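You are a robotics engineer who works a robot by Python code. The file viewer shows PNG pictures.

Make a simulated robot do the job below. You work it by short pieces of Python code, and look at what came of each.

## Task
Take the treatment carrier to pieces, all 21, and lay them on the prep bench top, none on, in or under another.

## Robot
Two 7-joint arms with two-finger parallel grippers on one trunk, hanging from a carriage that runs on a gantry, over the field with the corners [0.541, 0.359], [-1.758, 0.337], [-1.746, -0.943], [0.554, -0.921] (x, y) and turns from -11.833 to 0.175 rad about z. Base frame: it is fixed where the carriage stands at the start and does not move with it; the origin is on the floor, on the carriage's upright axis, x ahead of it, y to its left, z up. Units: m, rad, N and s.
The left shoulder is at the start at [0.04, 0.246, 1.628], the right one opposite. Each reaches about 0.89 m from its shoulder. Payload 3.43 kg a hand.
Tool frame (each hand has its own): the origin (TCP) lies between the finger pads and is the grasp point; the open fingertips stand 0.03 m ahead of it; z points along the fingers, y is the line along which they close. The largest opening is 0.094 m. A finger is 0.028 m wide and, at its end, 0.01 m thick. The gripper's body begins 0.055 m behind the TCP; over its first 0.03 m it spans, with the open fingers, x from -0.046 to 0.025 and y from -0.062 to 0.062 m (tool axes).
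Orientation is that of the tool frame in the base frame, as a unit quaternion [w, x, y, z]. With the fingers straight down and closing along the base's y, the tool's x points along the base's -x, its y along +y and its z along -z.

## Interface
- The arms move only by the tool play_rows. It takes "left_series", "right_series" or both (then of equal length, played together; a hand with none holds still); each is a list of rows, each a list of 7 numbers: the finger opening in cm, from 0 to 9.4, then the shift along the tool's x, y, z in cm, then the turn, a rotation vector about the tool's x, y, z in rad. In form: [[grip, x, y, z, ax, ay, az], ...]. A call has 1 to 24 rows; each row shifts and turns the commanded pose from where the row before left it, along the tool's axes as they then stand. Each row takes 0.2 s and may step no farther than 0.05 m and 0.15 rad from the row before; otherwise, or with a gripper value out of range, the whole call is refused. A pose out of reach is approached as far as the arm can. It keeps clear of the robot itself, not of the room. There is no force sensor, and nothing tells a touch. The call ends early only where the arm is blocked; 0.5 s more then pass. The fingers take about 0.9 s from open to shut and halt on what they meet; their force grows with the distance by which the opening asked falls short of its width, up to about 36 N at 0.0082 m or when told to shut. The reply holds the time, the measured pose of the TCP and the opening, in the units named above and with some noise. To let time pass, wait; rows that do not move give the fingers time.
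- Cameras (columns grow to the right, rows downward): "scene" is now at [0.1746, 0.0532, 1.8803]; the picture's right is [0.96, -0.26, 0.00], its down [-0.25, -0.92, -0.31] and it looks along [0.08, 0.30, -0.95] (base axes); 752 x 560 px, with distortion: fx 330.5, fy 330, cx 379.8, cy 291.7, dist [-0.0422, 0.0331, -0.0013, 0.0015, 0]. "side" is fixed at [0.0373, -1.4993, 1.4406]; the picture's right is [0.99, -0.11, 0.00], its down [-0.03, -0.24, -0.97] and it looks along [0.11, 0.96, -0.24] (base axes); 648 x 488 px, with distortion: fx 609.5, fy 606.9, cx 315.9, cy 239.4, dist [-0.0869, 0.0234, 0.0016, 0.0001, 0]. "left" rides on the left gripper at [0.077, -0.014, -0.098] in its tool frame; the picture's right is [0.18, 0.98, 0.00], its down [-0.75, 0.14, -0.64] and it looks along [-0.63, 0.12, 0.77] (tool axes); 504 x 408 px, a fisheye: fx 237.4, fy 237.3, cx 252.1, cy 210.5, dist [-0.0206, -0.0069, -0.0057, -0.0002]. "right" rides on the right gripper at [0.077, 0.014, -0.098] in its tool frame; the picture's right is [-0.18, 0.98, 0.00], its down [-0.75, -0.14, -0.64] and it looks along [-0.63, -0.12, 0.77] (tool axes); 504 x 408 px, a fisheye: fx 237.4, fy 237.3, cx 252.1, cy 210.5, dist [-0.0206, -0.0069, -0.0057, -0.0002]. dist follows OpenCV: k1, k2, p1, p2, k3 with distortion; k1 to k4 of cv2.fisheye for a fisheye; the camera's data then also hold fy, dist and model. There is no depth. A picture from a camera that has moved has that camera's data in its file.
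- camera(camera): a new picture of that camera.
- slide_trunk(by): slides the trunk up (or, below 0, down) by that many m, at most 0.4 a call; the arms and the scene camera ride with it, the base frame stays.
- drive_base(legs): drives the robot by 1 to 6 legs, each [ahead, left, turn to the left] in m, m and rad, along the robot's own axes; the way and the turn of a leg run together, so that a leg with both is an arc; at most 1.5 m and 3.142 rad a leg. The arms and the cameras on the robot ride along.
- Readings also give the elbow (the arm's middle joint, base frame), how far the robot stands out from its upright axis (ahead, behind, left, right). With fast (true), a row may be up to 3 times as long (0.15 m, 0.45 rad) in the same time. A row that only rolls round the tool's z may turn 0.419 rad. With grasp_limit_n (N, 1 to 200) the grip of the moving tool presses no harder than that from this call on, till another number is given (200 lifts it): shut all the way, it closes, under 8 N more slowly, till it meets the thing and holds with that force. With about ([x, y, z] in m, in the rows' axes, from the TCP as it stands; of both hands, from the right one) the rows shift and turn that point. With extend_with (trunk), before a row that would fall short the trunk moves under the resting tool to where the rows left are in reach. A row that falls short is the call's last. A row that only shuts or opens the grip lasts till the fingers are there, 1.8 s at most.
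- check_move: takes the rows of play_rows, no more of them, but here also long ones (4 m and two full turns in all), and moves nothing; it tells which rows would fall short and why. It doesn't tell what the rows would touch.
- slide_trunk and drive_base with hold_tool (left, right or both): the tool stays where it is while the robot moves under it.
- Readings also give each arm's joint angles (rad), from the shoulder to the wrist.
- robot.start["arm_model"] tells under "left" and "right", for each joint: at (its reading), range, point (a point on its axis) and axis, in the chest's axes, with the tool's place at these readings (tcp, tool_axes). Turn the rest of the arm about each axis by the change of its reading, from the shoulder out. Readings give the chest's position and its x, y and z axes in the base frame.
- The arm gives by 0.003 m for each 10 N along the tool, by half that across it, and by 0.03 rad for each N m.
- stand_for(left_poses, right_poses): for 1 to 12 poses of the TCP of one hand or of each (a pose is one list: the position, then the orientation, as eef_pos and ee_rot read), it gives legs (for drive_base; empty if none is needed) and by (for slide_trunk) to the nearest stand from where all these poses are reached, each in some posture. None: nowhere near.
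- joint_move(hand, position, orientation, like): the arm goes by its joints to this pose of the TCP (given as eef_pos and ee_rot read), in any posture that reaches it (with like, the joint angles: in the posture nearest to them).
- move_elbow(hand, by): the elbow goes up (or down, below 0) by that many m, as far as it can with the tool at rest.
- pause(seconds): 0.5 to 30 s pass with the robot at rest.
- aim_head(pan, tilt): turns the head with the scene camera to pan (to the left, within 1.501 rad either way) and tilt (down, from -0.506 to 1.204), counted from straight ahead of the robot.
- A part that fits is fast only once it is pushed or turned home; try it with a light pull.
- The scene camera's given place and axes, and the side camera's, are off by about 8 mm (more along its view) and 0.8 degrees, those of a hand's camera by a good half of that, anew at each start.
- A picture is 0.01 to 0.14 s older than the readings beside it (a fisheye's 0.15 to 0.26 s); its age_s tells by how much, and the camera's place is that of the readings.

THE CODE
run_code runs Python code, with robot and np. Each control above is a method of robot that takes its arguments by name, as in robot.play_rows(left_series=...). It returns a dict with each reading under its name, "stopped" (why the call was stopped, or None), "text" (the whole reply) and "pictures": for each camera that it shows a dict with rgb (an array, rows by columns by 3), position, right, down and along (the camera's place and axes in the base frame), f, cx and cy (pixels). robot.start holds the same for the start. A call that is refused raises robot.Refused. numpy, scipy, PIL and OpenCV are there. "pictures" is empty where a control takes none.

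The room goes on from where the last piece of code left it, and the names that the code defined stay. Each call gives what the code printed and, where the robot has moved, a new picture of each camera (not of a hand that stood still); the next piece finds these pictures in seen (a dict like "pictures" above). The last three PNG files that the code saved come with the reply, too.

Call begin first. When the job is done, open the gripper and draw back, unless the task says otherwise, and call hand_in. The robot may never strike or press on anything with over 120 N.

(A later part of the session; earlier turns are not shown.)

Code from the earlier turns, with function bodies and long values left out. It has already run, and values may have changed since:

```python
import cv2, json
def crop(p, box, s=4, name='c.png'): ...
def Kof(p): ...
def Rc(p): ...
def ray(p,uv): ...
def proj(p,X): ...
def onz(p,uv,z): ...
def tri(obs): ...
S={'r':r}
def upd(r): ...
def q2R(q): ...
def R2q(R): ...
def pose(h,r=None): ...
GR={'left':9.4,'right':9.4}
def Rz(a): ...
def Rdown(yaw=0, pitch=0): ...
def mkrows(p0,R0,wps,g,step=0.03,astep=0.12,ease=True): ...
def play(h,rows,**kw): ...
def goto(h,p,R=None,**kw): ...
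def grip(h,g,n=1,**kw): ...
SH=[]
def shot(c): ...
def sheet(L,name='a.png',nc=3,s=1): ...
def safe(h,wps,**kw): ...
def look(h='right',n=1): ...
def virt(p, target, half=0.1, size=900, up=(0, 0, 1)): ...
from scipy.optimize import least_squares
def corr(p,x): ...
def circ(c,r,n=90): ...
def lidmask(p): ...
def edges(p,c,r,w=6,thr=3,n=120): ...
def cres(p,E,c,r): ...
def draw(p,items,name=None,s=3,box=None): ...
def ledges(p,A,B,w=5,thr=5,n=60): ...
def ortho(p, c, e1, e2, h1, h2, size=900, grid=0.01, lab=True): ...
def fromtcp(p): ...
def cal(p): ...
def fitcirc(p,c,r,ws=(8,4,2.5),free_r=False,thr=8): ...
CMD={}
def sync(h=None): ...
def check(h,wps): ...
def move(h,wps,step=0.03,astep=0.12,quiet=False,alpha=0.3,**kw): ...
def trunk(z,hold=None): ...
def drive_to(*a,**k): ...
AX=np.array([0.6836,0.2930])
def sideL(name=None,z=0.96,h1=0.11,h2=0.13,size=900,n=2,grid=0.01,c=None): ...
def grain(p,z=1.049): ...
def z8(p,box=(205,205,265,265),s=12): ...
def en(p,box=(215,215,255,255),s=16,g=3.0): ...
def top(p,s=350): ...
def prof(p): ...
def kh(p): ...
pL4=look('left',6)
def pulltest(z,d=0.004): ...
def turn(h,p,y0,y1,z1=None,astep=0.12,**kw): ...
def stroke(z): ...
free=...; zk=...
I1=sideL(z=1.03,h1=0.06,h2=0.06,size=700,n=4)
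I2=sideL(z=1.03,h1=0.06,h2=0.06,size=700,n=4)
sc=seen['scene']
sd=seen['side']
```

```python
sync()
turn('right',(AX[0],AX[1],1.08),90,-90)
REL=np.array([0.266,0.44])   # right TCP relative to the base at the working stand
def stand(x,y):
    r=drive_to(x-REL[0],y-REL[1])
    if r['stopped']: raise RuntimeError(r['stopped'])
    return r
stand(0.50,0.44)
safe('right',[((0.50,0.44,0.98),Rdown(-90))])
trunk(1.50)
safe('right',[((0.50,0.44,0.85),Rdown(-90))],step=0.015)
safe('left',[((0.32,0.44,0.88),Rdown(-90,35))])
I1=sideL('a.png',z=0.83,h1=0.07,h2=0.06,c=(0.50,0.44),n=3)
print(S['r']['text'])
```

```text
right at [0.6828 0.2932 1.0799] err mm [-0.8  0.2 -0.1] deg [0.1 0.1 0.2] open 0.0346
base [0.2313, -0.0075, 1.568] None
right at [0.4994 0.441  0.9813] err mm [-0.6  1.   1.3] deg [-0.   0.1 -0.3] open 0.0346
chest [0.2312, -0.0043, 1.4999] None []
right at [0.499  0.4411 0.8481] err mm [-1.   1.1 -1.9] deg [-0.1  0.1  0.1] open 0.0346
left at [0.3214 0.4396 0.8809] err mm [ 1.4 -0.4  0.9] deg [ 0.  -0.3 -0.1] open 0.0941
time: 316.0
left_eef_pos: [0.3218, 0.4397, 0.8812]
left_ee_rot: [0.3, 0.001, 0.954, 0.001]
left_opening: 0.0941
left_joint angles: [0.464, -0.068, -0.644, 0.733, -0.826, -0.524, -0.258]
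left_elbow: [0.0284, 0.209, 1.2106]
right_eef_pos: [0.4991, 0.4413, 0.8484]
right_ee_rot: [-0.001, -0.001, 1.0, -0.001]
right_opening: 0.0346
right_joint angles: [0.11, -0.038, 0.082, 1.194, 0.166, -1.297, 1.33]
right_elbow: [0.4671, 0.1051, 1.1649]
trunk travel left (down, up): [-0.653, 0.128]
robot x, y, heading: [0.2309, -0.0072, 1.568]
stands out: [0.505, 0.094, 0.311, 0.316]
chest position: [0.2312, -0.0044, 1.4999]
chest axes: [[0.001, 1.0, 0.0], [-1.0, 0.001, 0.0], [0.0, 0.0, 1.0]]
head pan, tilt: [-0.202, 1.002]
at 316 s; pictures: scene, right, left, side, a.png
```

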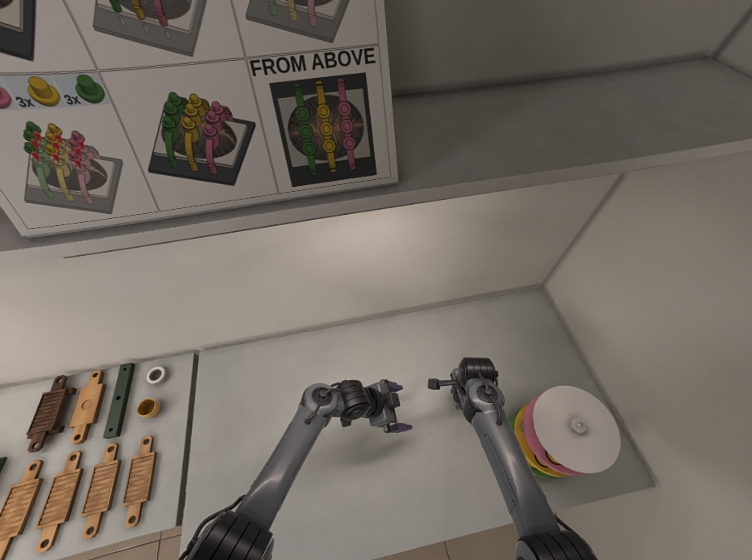

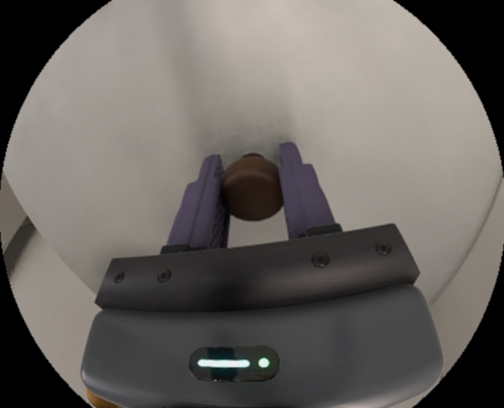

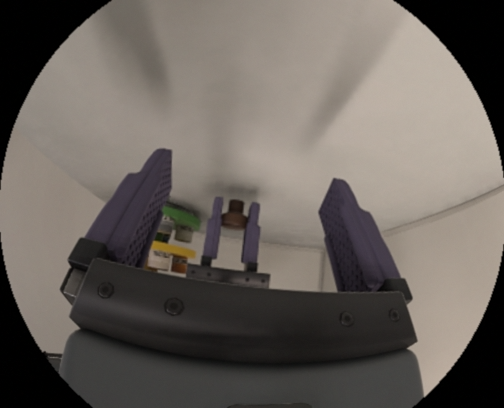

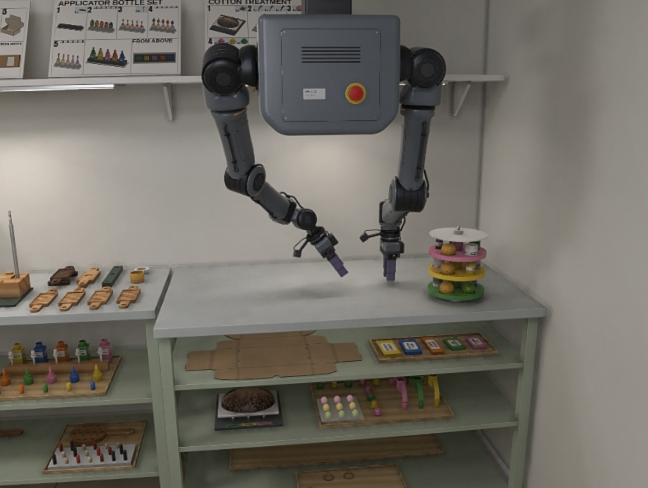

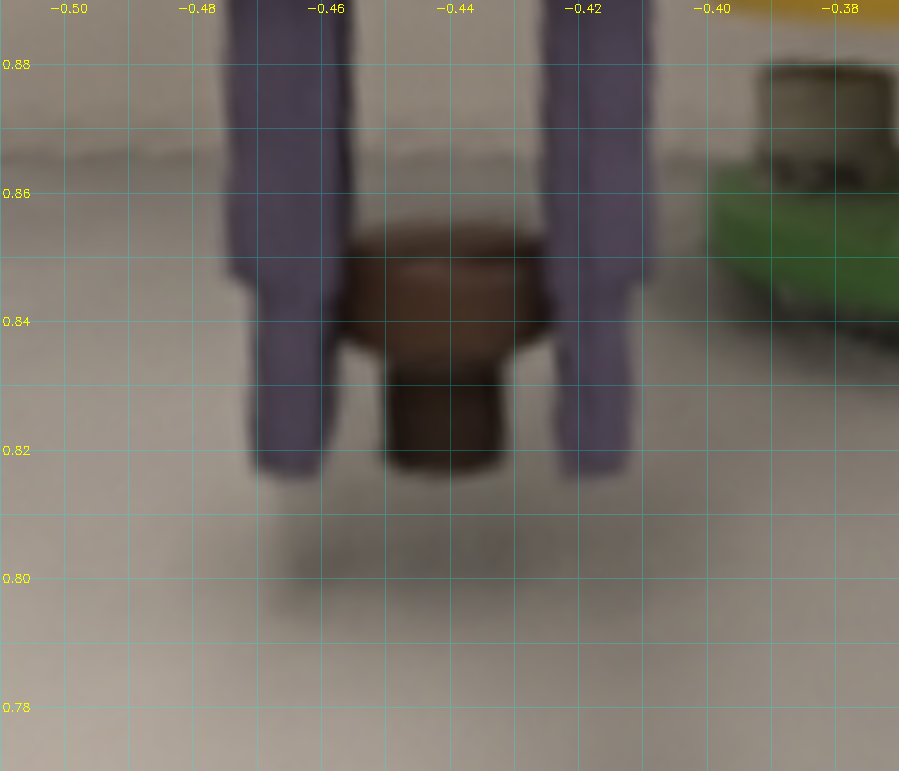

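```python
def gray(p): return p['rgb'].astype(np.float32).mean(2)
def track(p0,p1,box,m=25):
    a=cv2.resize(gray(p0)[box[1]:box[3],box[0]:box[2]],None,fx=8,fy=8,interpolation=cv2.INTER_CUBIC)
    b=cv2.resize(gray(p1)[box[1]-m:box[3]+m,box[0]-m:box[2]+m],None,fx=8,fy=8,interpolation=cv2.INTER_CUBIC)
    r=cv2.matchTemplate(b,a,cv2.TM_CCOEFF_NORMED);_,v,_,l=cv2.minMaxLoc(r);return l[0]/8-m,l[1]/8-m,round(v,2)
p0=look('left',2);last=0
for z in [0.840,0.836,0.834,0.832,0.830,0.828,0.826,0.824,0.822,0.820]:
    goto('right',(0.50,0.44,z),None,step=0.004,alpha=0,quiet=True)
    p1=look('left',1);t=track(p0,p1,(222,207,246,232));print(z,pose('right')[0][2],t)
    if z<0.836 and abs(t[1]-last)<0.6: break
    last=t[1]
I1=sideL('a.png',z=0.83,h1=0.07,h2=0.06,c=(0.50,0.44),n=3)
```

```text
0.84 0.8403 (0.75, -7.625, 0.97)
0.836 0.8351 (1.375, -10.75, 0.96)
0.834 0.833 (1.375, -12.25, 0.93)
0.832 0.8313 (1.75, -14.0, 0.91)
0.83 0.8305 (1.875, -14.5, 0.91)
at 323 s; pictures: scene, right, side, a.png
```

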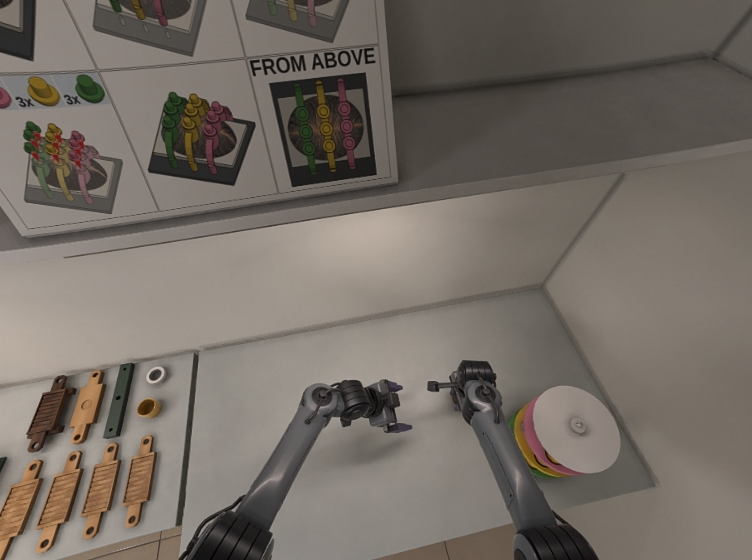

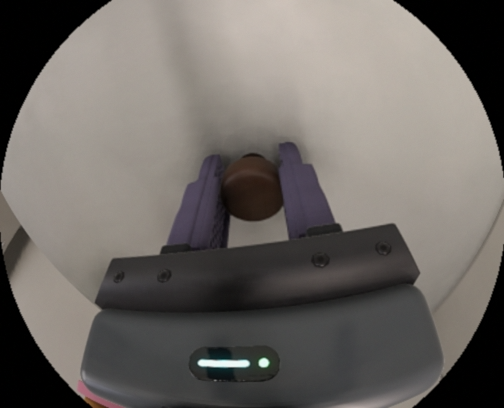

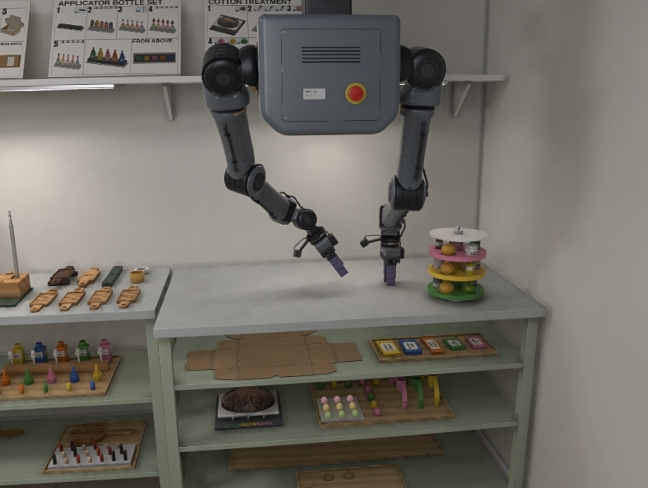

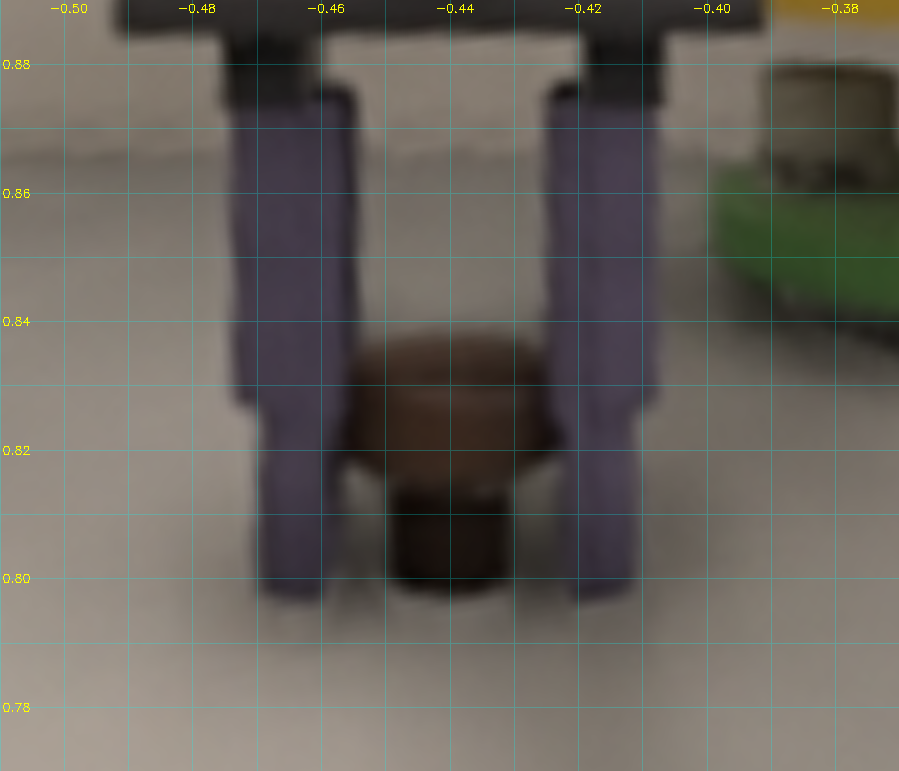

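```python
goto('right',(0.50,0.44,0.8285),None,step=0.004,alpha=0)
print(track(p0,look('left',1),(222,207,246,232)))
goto('right',(0.50,0.44,0.8312),None,step=0.004,alpha=0)
ZB=0.800
def release(h,w,to=None):
    # ease the grip off, then open
    GR[h]=w*100+0.35;play(h,[[GR[h],0,0,0,0,0,0]]*3)
    return grip(h,to if to else min(9.4,w*100+2.0))
release('right',0.036)
goto('right',(0.50,0.44,0.90),None,step=0.012)
I1=sideL('a.png',z=0.83,h1=0.07,h2=0.06,c=(0.50,0.44),n=2)
PLACED={'knob':(0.50,0.44)}
```

```text
right at [0.5008 0.4398 0.8305] err mm [ 0.8 -0.2  2. ] deg [-0.1  0.1  0.1] open 0.0346
(1.875, -14.5, 0.9)
right at [0.5007 0.4398 0.8306] err mm [ 0.7 -0.2 -0.6] deg [-0.1  0.1  0.1] open 0.0346
right grip 5.6 -> 0.0555
right at [0.4991 0.4392 0.8986] err mm [-0.9 -0.8 -1.4] deg [-0.1  0.1  0.2] open 0.0555
at 328 s; pictures: scene, right, side, a.png
```

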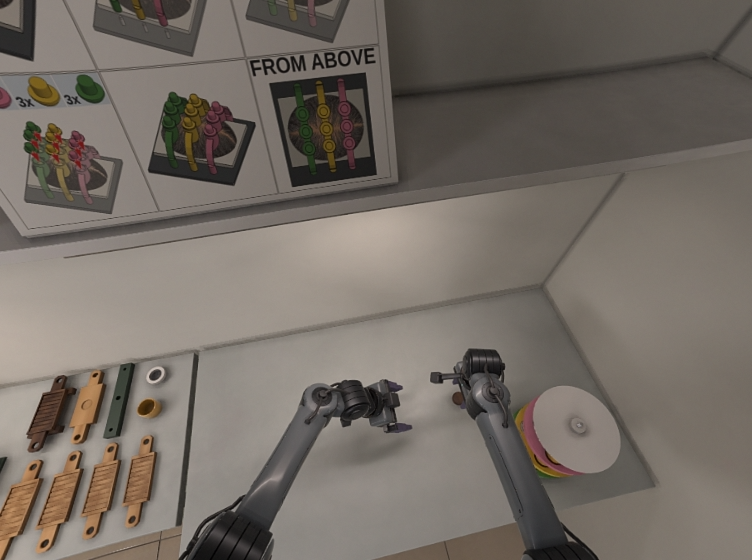

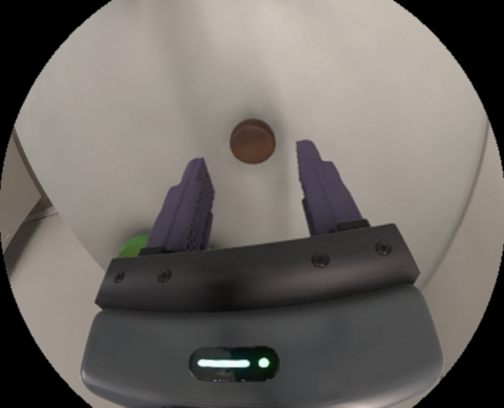

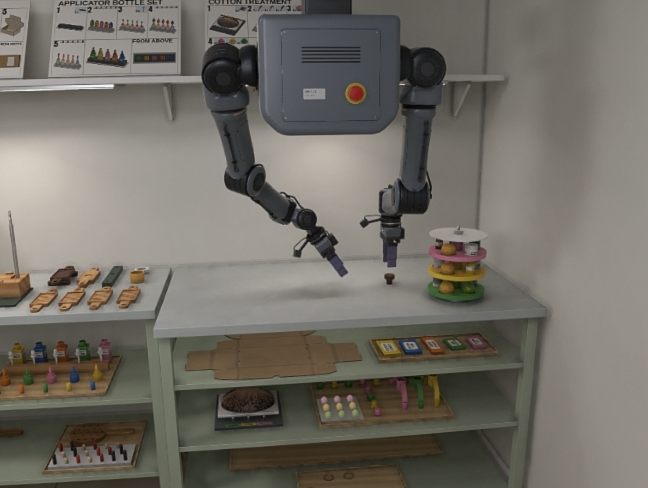

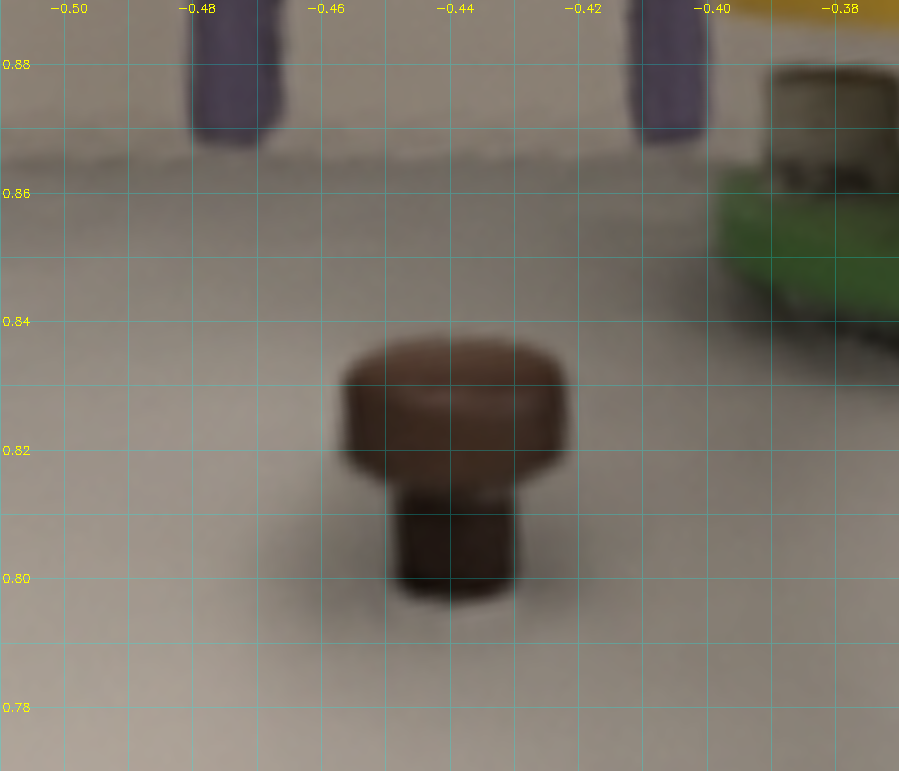

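```python
def rel(h,d,R=None,**kw): return safe(h,[(CMD[h][0]+np.array(d,float),R)],**kw)
safe('right',[((0.50,0.44,0.99),None)])
safe('left',[((0.315,0.43,0.93),Rdown(-90,42))])
trunk(1.59)
stand(*AX)
safe('right',[((AX[0],AX[1],1.08),Rdown(-90))])
p=cal(look());c,r_,e,n=fitcirc(p,[AX[0],AX[1],1.002],0.091,free_r=True);print(c,r_,e,n)
safe('left',[((0.50,0.29,1.03),Rdown(-90,42))])
AX=0.5*(AX+c[:2])
grip('right',5.0)
safe('right',[((AX[0],AX[1],1.039),Rdown(-90))],step=0.008)
I1=sideL('a.png',z=1.02,h1=0.06,h2=0.05,n=3)
```

```text
right at [0.5014 0.4394 0.9895] err mm [ 1.4 -0.6 -0.5] deg [-0.1  0.1  0. ] open 0.0555
left at [0.3179 0.4285 0.9296] err mm [ 2.9 -1.5 -0.4] deg [-0.   0.1 -0. ] open 0.0941
chest [0.2312, -0.0038, 1.5896] None []
base [0.4216, -0.143, 1.575] None
right at [0.6838 0.2947 1.0798] err mm [ 0.2  1.7 -0.2] deg [-0.   0.1  0.2] open 0.0555
[0.6834 0.2933 1.002 ] 0.09068975329670294 0.2140219467490767 79
left at [0.5001 0.2886 1.0288] err mm [ 0.1 -1.4 -1.2] deg [0.1 0.1 0.1] open 0.0941
right grip 5.0 -> 0.0516
right at [0.6851 0.2947 1.0401] err mm [1.6 1.6 1.1] deg [-0.2 -0.   0.2] open 0.0517
at 341 s; pictures: scene, right, left, side, a.png
```

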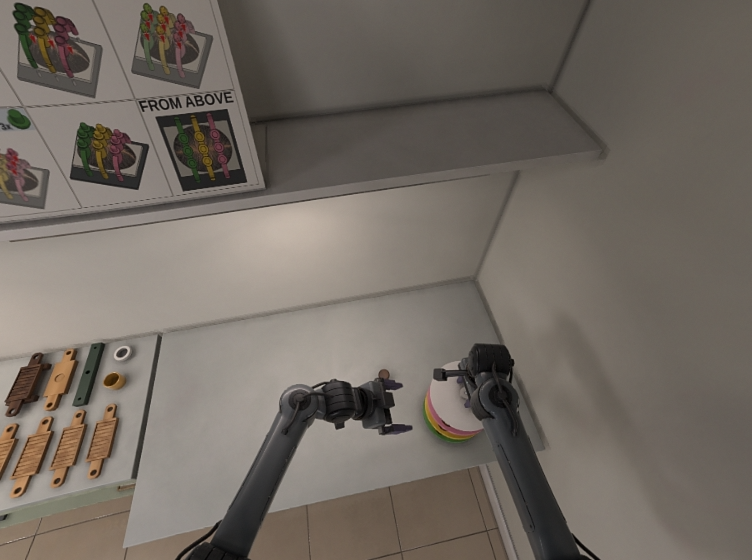

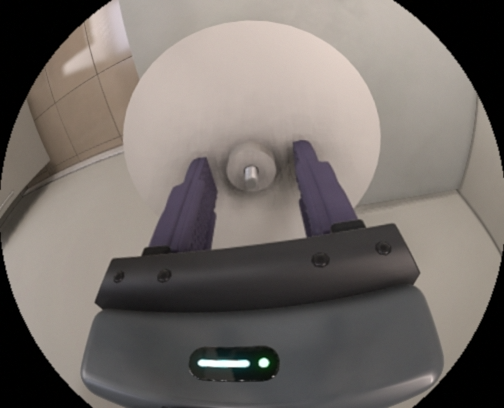

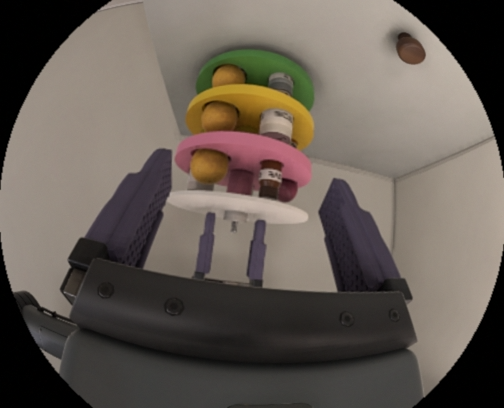

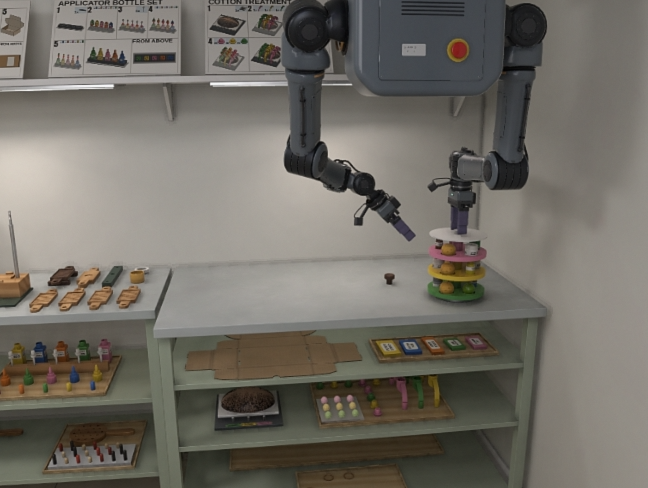

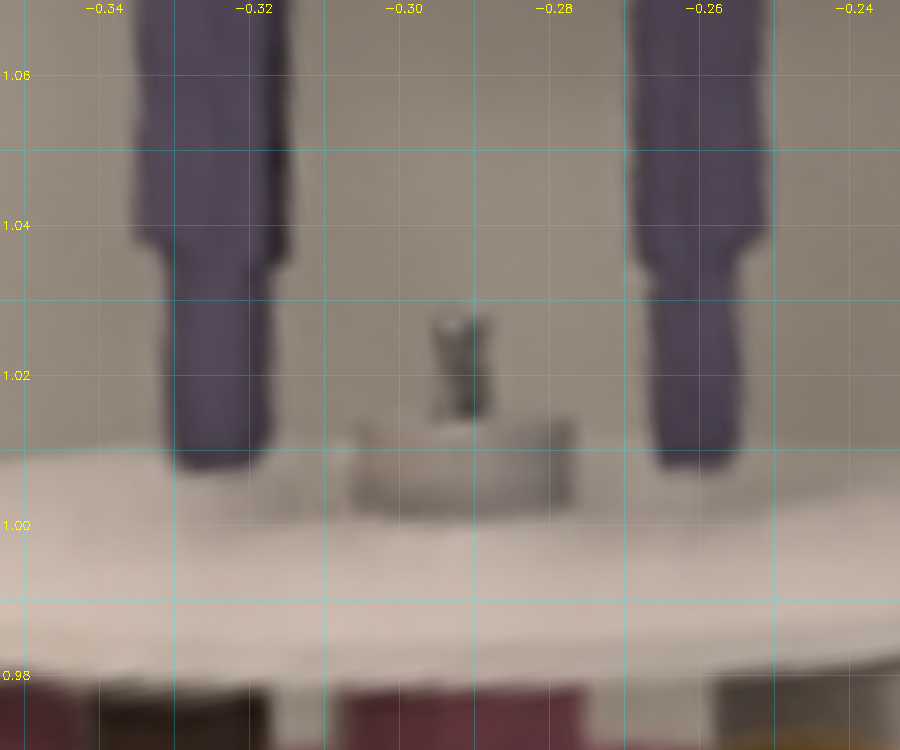

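```python
goto('right',(AX[0],AX[1]-0.0003,1.0345),None,step=0.003)
grip('right',0,grasp_limit_n=15)
I1=sideL(z=1.02,h1=0.1,h2=0.06,n=2,size=750)
zg=pose('right')[0][2]
goto('right',(AX[0],AX[1]-0.0003,1.042),None,step=0.003,alpha=0)
I2=sideL(z=1.02,h1=0.1,h2=0.06,n=2,size=750)
sheet([I1,I2],nc=2);print(zg)
```

```text
right at [0.6843 0.2933 1.0334] err mm [ 0.8  0.5 -1.1] deg [-0.2 -0.   0.2] open 0.0498
right grip 0 -> 0.0294
right at [0.6845 0.2918 1.042 ] err mm [ 1. -1.  0.] deg [0.  0.  0.1] open 0.0294
1.0334
at 346 s; pictures: scene, right, side, a.png
```

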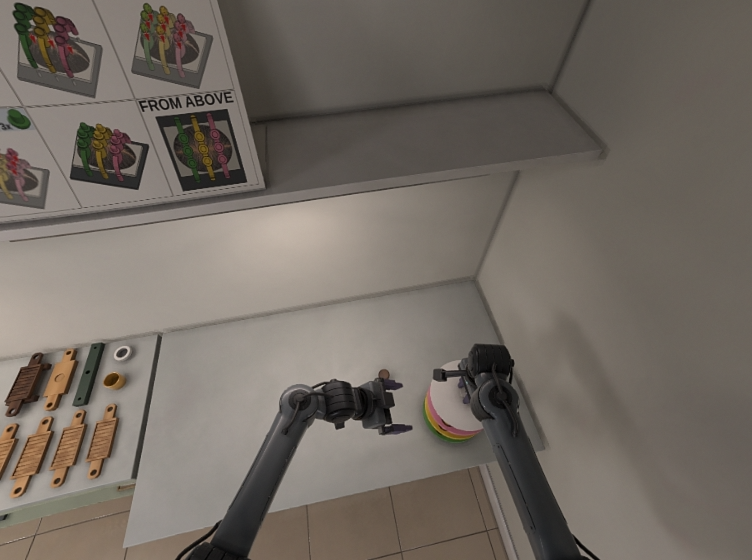

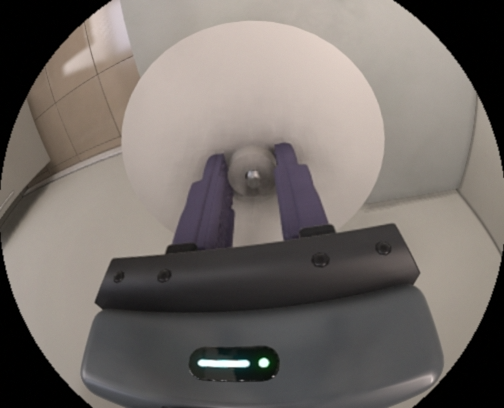

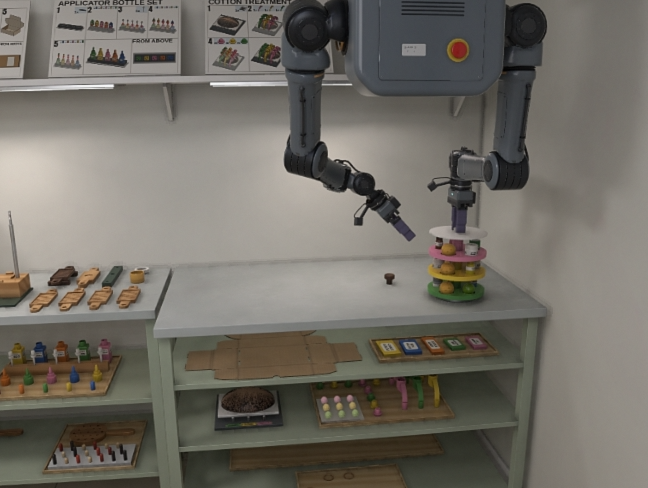

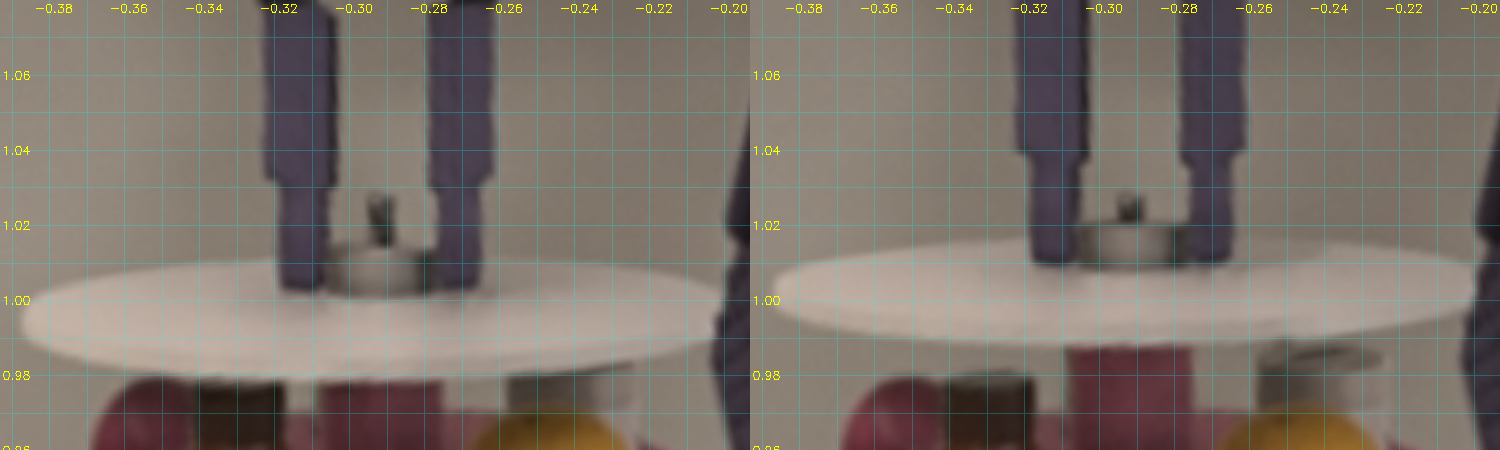

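```python
safe('right',[((AX[0],AX[1]-0.0003,1.088),None)],step=0.005)
I1=sideL('a.png',z=1.01,h1=0.11,h2=0.08,n=3,size=1100)
```

```text
right at [0.6834 0.2919 1.0881] err mm [-0.1 -0.9  0.1] deg [0.  0.  0.1] open 0.0294
at 349 s; pictures: scene, right, side, a.png
```

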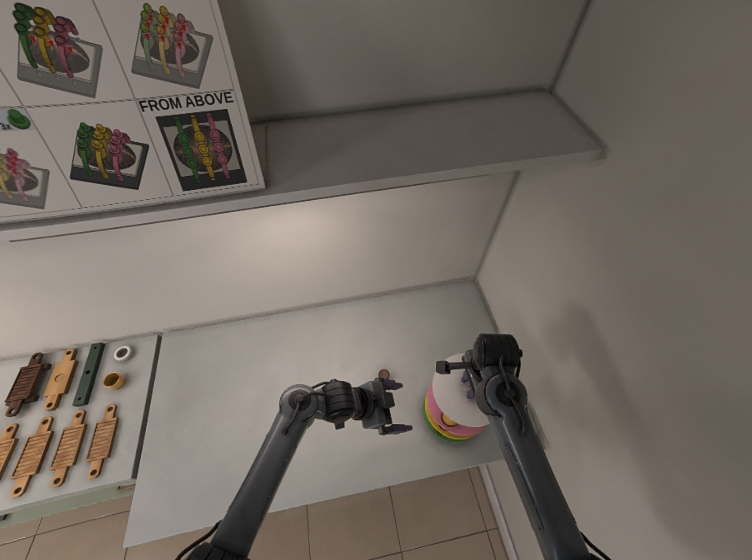

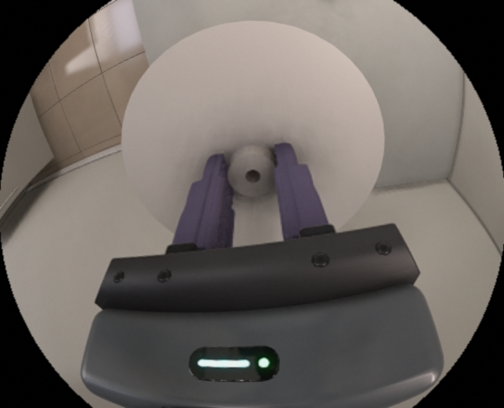

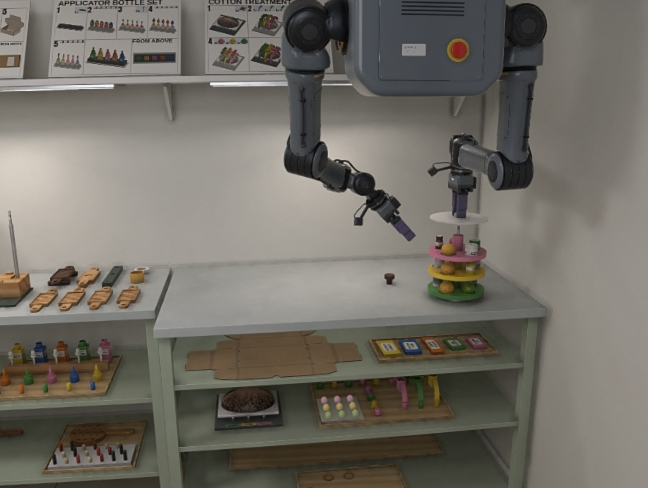

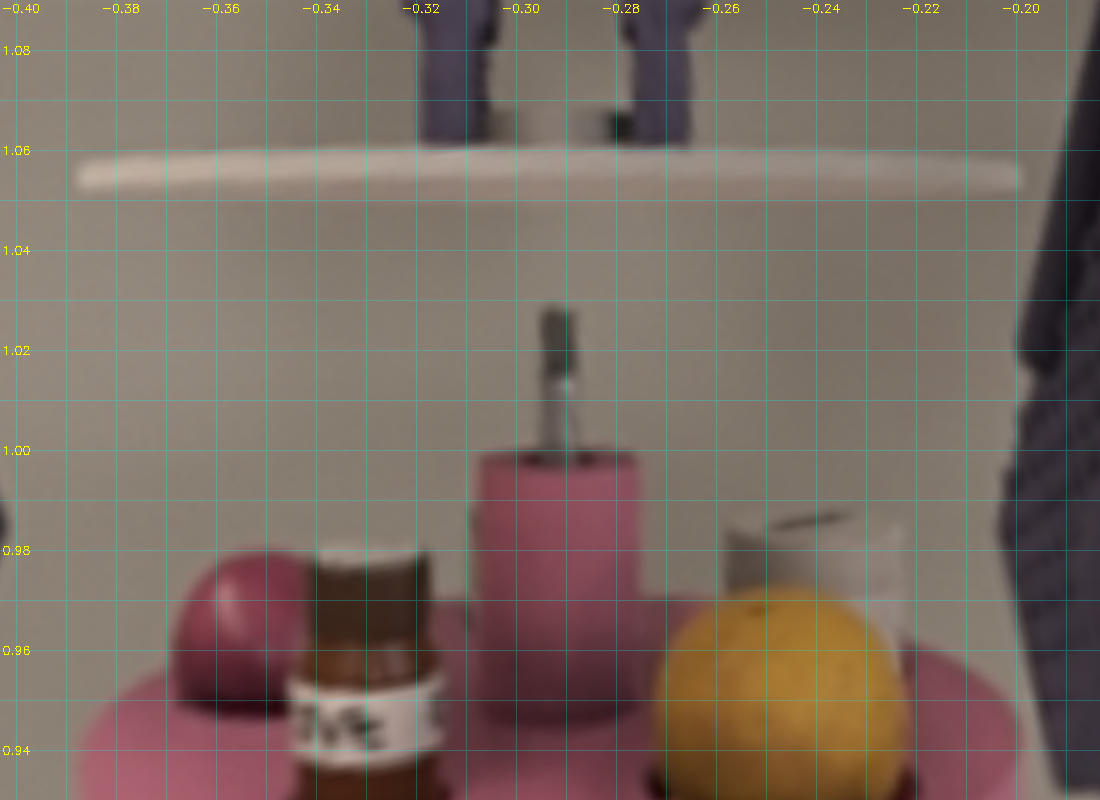

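```python
def lower_to(x,y,zc,over=0.0008,R=None):
    # come down to the contact height zc of the TCP
    safe('right',[((x,y,zc+0.03),R)],step=0.025,quiet=True)
    goto('right',(x,y,zc+0.008),None,step=0.006,quiet=True,alpha=0.5)
    goto('right',(x,y,zc-over),None,step=0.002,alpha=0)
stand(-0.01,0.62)
trunk(1.50)
safe('right',[((-0.01,0.62,0.86),Rdown(-90))],step=0.025)
I1=sideL('a.png',z=0.84,h1=0.14,h2=0.08,c=(-0.01,0.62),n=2)
print(S['r']['text'])
```

```text
base [-0.2787, 0.1771, 1.574] None
chest [-0.2774, 0.1785, 1.5007] None []
right at [-0.0089  0.6199  0.8587] err mm [ 1.1 -0.1 -1.3] deg [-0.1  0.1 -0.1] open 0.0294
time: 357.2
left_eef_pos: [-0.1961, 0.6092, 0.9426]
left_ee_rot: [0.357, 0.002, 0.934, -0.001]
left_opening: 0.0941
left_joint angles: [0.356, 0.023, -0.546, 1.068, -1.019, -0.564, -0.101]
left_elbow: [-0.5148, 0.3603, 1.1909]
right_eef_pos: [-0.0089, 0.6195, 0.8588]
right_ee_rot: [-0.001, 0.001, 1.0, -0.001]
right_opening: 0.0294
right_joint angles: [0.093, -0.052, 0.087, 1.239, 0.239, -1.323, 1.262]
right_elbow: [-0.0483, 0.2841, 1.1646]
trunk travel left (down, up): [-0.653, 0.128]
robot x, y, heading: [-0.279, 0.1772, 1.574]
stands out: [0.493, 0.094, 0.315, 0.319]
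chest position: [-0.2774, 0.1784, 1.5006]
chest axes: [[-0.0033, 1.0, -0.0001], [-1.0, -0.0033, 0.0], [0.0, 0.0001, 1.0]]
head pan, tilt: [-0.202, 1.002]
at 357 s; pictures: scene, right, left, side, a.png
```

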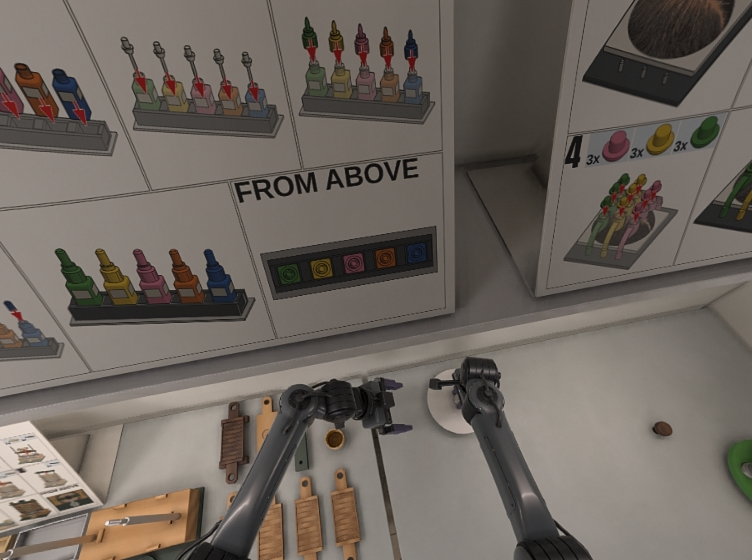

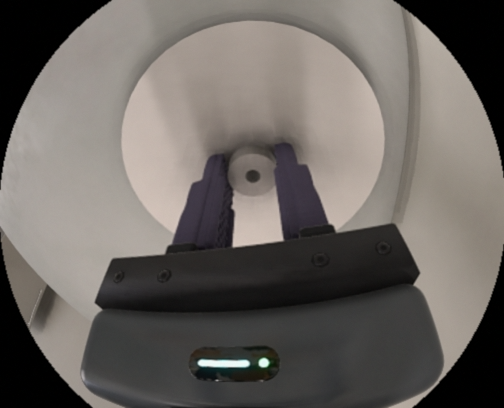

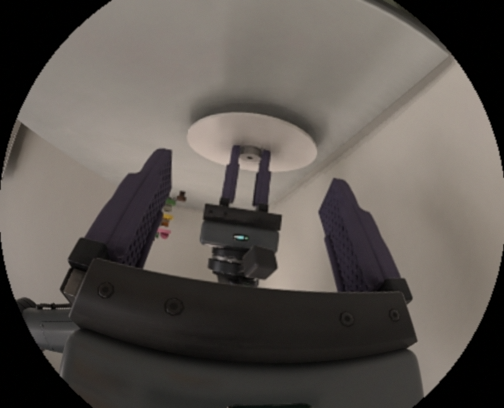

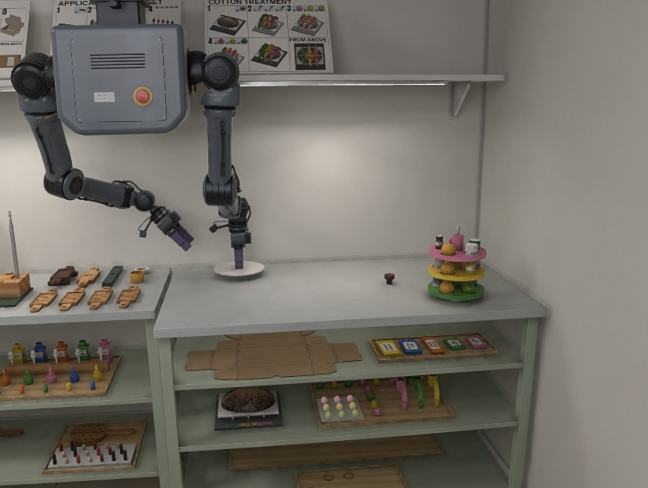

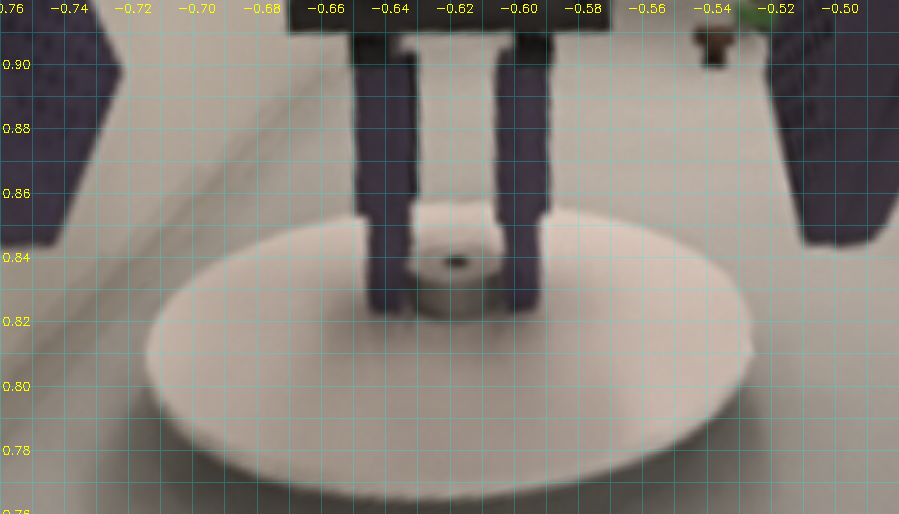

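```python
lower_to(-0.01,0.61,0.8347,over=0.001)
release('right',0.030)
goto('right',(-0.01,0.61,0.87),None,step=0.01,quiet=True)
PLACED['lid']=(-0.01,0.61)
safe('right',[((-0.01,0.61,0.99),None)])
I1=sideL('a.png',z=0.84,h1=0.14,h2=0.08,c=(-0.01,0.61),n=1)
trunk(1.60)
stand(*AX)
grip('right',9.4)
T1=[]
for p,R in [((AX[0],AX[1]+0.02,1.085),Rdown(0)),((AX[0]-0.03,AX[1],1.08),Rdown(-90)),((AX[0]+0.03,AX[1],1.08),Rdown(0))]:
    safe('right',[(p,R)]);T1.append(cal(look(n=3)))
sheet([ortho(p,(AX[0],AX[1],0.952),(1,0,0),(0,1,0),0.11,0.11,750) for p in T1[:2]],'b.png',nc=2)
```

```text
right at [-0.0102  0.6119  0.8373] err mm [-0.2  1.9  3.6] deg [ 0.  0. -0.] open 0.0294
right grip 5.0 -> 0.0496
right at [-0.0103  0.6096  0.9901] err mm [-0.3 -0.4  0.1] deg [ 0.1 -0.1 -0. ] open 0.0496
chest [-0.2794, 0.177, 1.5994] None []
base [0.4217, -0.1515, 1.562] None
right grip 9.4 -> 0.094
right at [0.6833 0.3131 1.086 ] err mm [-0.2 -0.   1. ] deg [-0.3 -0.2  0.2] open 0.094
right at [0.6538 0.2929 1.0801] err mm [ 0.3 -0.2  0.1] deg [-0.   0.1 -0. ] open 0.094
right at [0.7121 0.2927 1.0806] err mm [-1.4 -0.4  0.6] deg [ 0.1  0.1 -0.2] open 0.094
at 386 s; pictures: scene, right, left, side, a.png, b.png
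```

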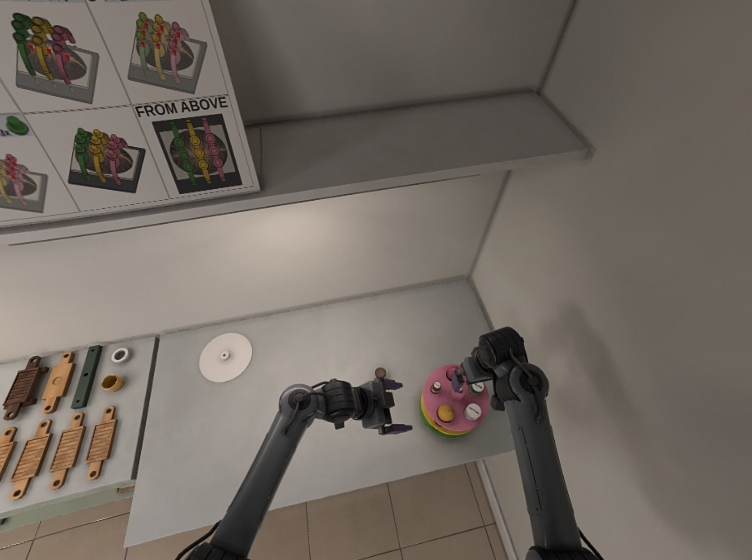

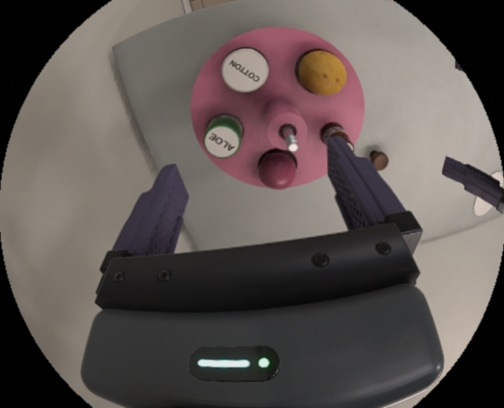

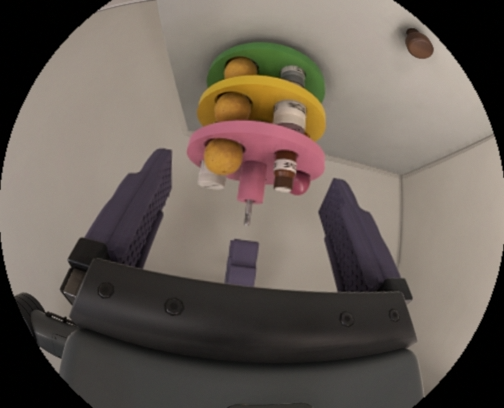

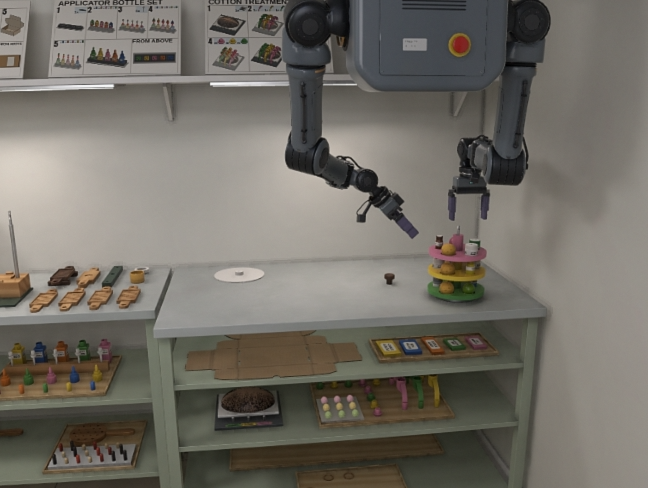

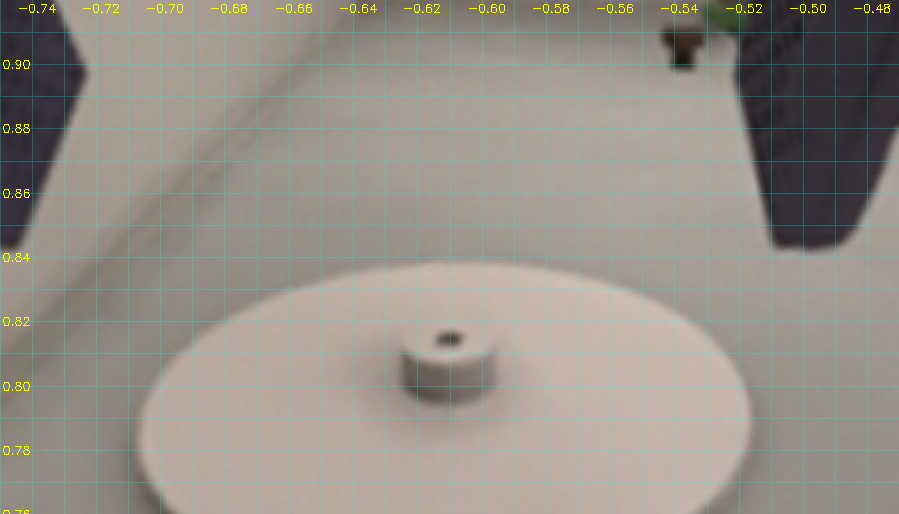

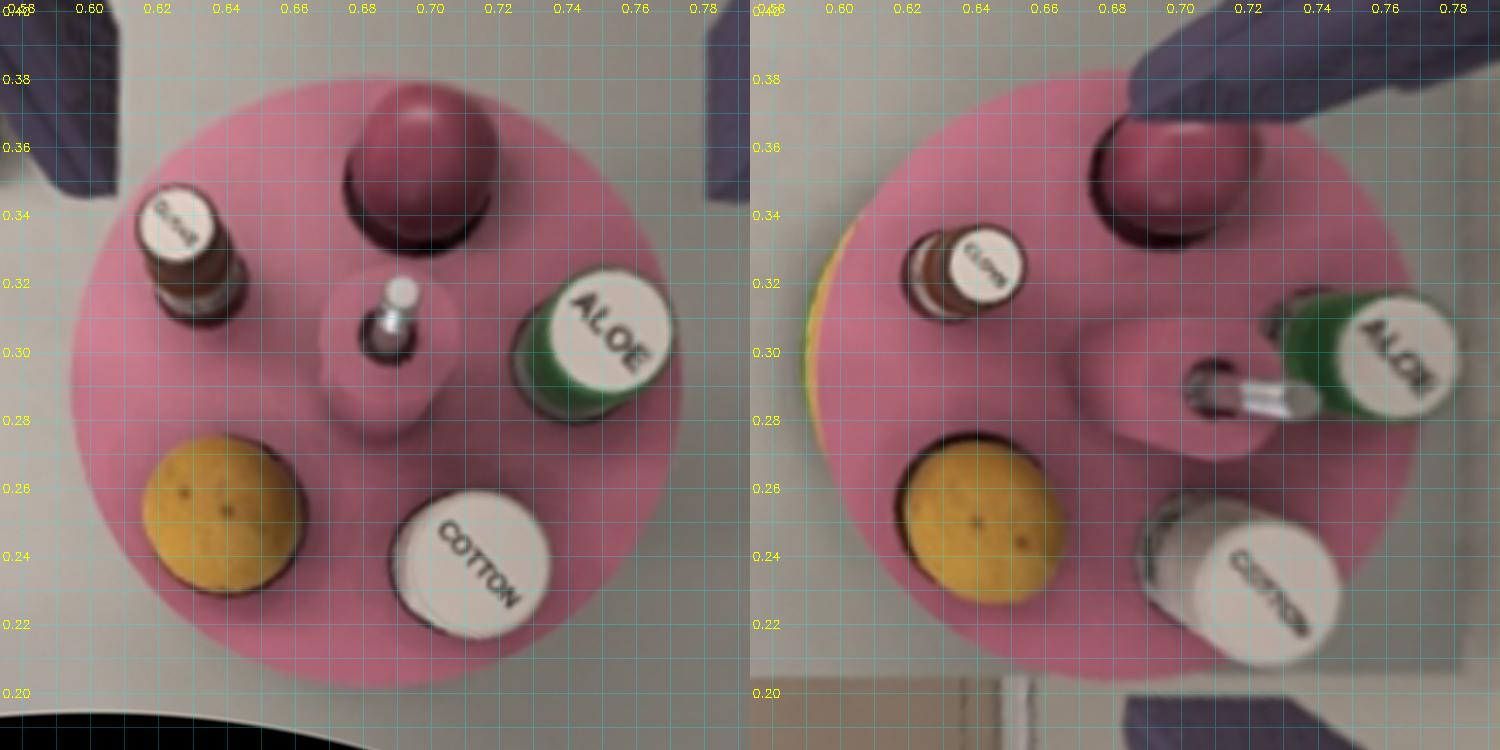

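```python
def fit3(views,c,r,ws=(6,3,2),thr=8,fix_r=False,n=90):
    v=np.r_[c,r].astype(float)
    for w in ws:
        E_=[edges(p,v[:3],v[3],w,thr=thr,n=n) for p in views]
        f=lambda v:np.concatenate([cres(p,e,v[:3],r if fix_r else v[3])*1000 for p,e in zip(views,E_) if len(e)>3])
        o=least_squares(f,v,loss='cauchy',f_scale=0.5,x_scale=0.01);v=o.x
    return v,round(float(np.median(np.abs(o.fun))),2)
print('tray',fit3(T1,(AX[0],AX[1],0.952),0.09))
def sph(views,c,r,ws=(5,3,2),n=60):
    v=np.r_[c,r].astype(float)
    def outline(p,v):
        d=v[:3]-p['position'];D=np.linalg.norm(d);d/=D;e1=np.cross(d,[1,0.3,0]);e1/=np.linalg.norm(e1);e2=np.cross(d,e1)
        a=np.arange(n)*2*np.pi/n;rr=v[3]*D/np.sqrt(D*D-v[3]**2)
        return v[:3]+rr*(np.cos(a)[:,None]*e1+np.sin(a)[:,None]*e2)
    return v,outline
IT={'aloe':((0.7435,0.298,0.982),0.015),'clove':((0.632,0.322,0.990),0.0095),'cotton':((0.708,0.238,0.982),0.02)}
for k,(c,r_) in IT.items(): print(k,fit3(T1,c,r_,ws=(4,3,2),thr=15,n=40))
safe('right',[((AX[0]+0.01,AX[1]+0.06,1.08),Rdown(-13))]);T1.append(cal(look(n=3)))
sheet([ortho(p,(AX[0],AX[1],0.962),(1,0,0),(0,1,0),0.1,0.1,750) for p in T1],'b.png',nc=2)
```

```text
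tray (array([0.6836, 0.2926, 0.9485, 0.091 ]), 0.33)
aloe (array([0.7428, 0.2993, 0.978 , 0.0157]), 0.25)
clove (array([0.6324, 0.3221, 0.9889, 0.0087]), 0.24)
cotton (array([0.7075, 0.2383, 0.9797, 0.0188]), 0.25)
right at [0.6931 0.3528 1.0797] err mm [-0.4 -0.3 -0.3] deg [-0.2  0.   0.2] open 0.094
at 388 s; pictures: scene, right, side, b.png
```

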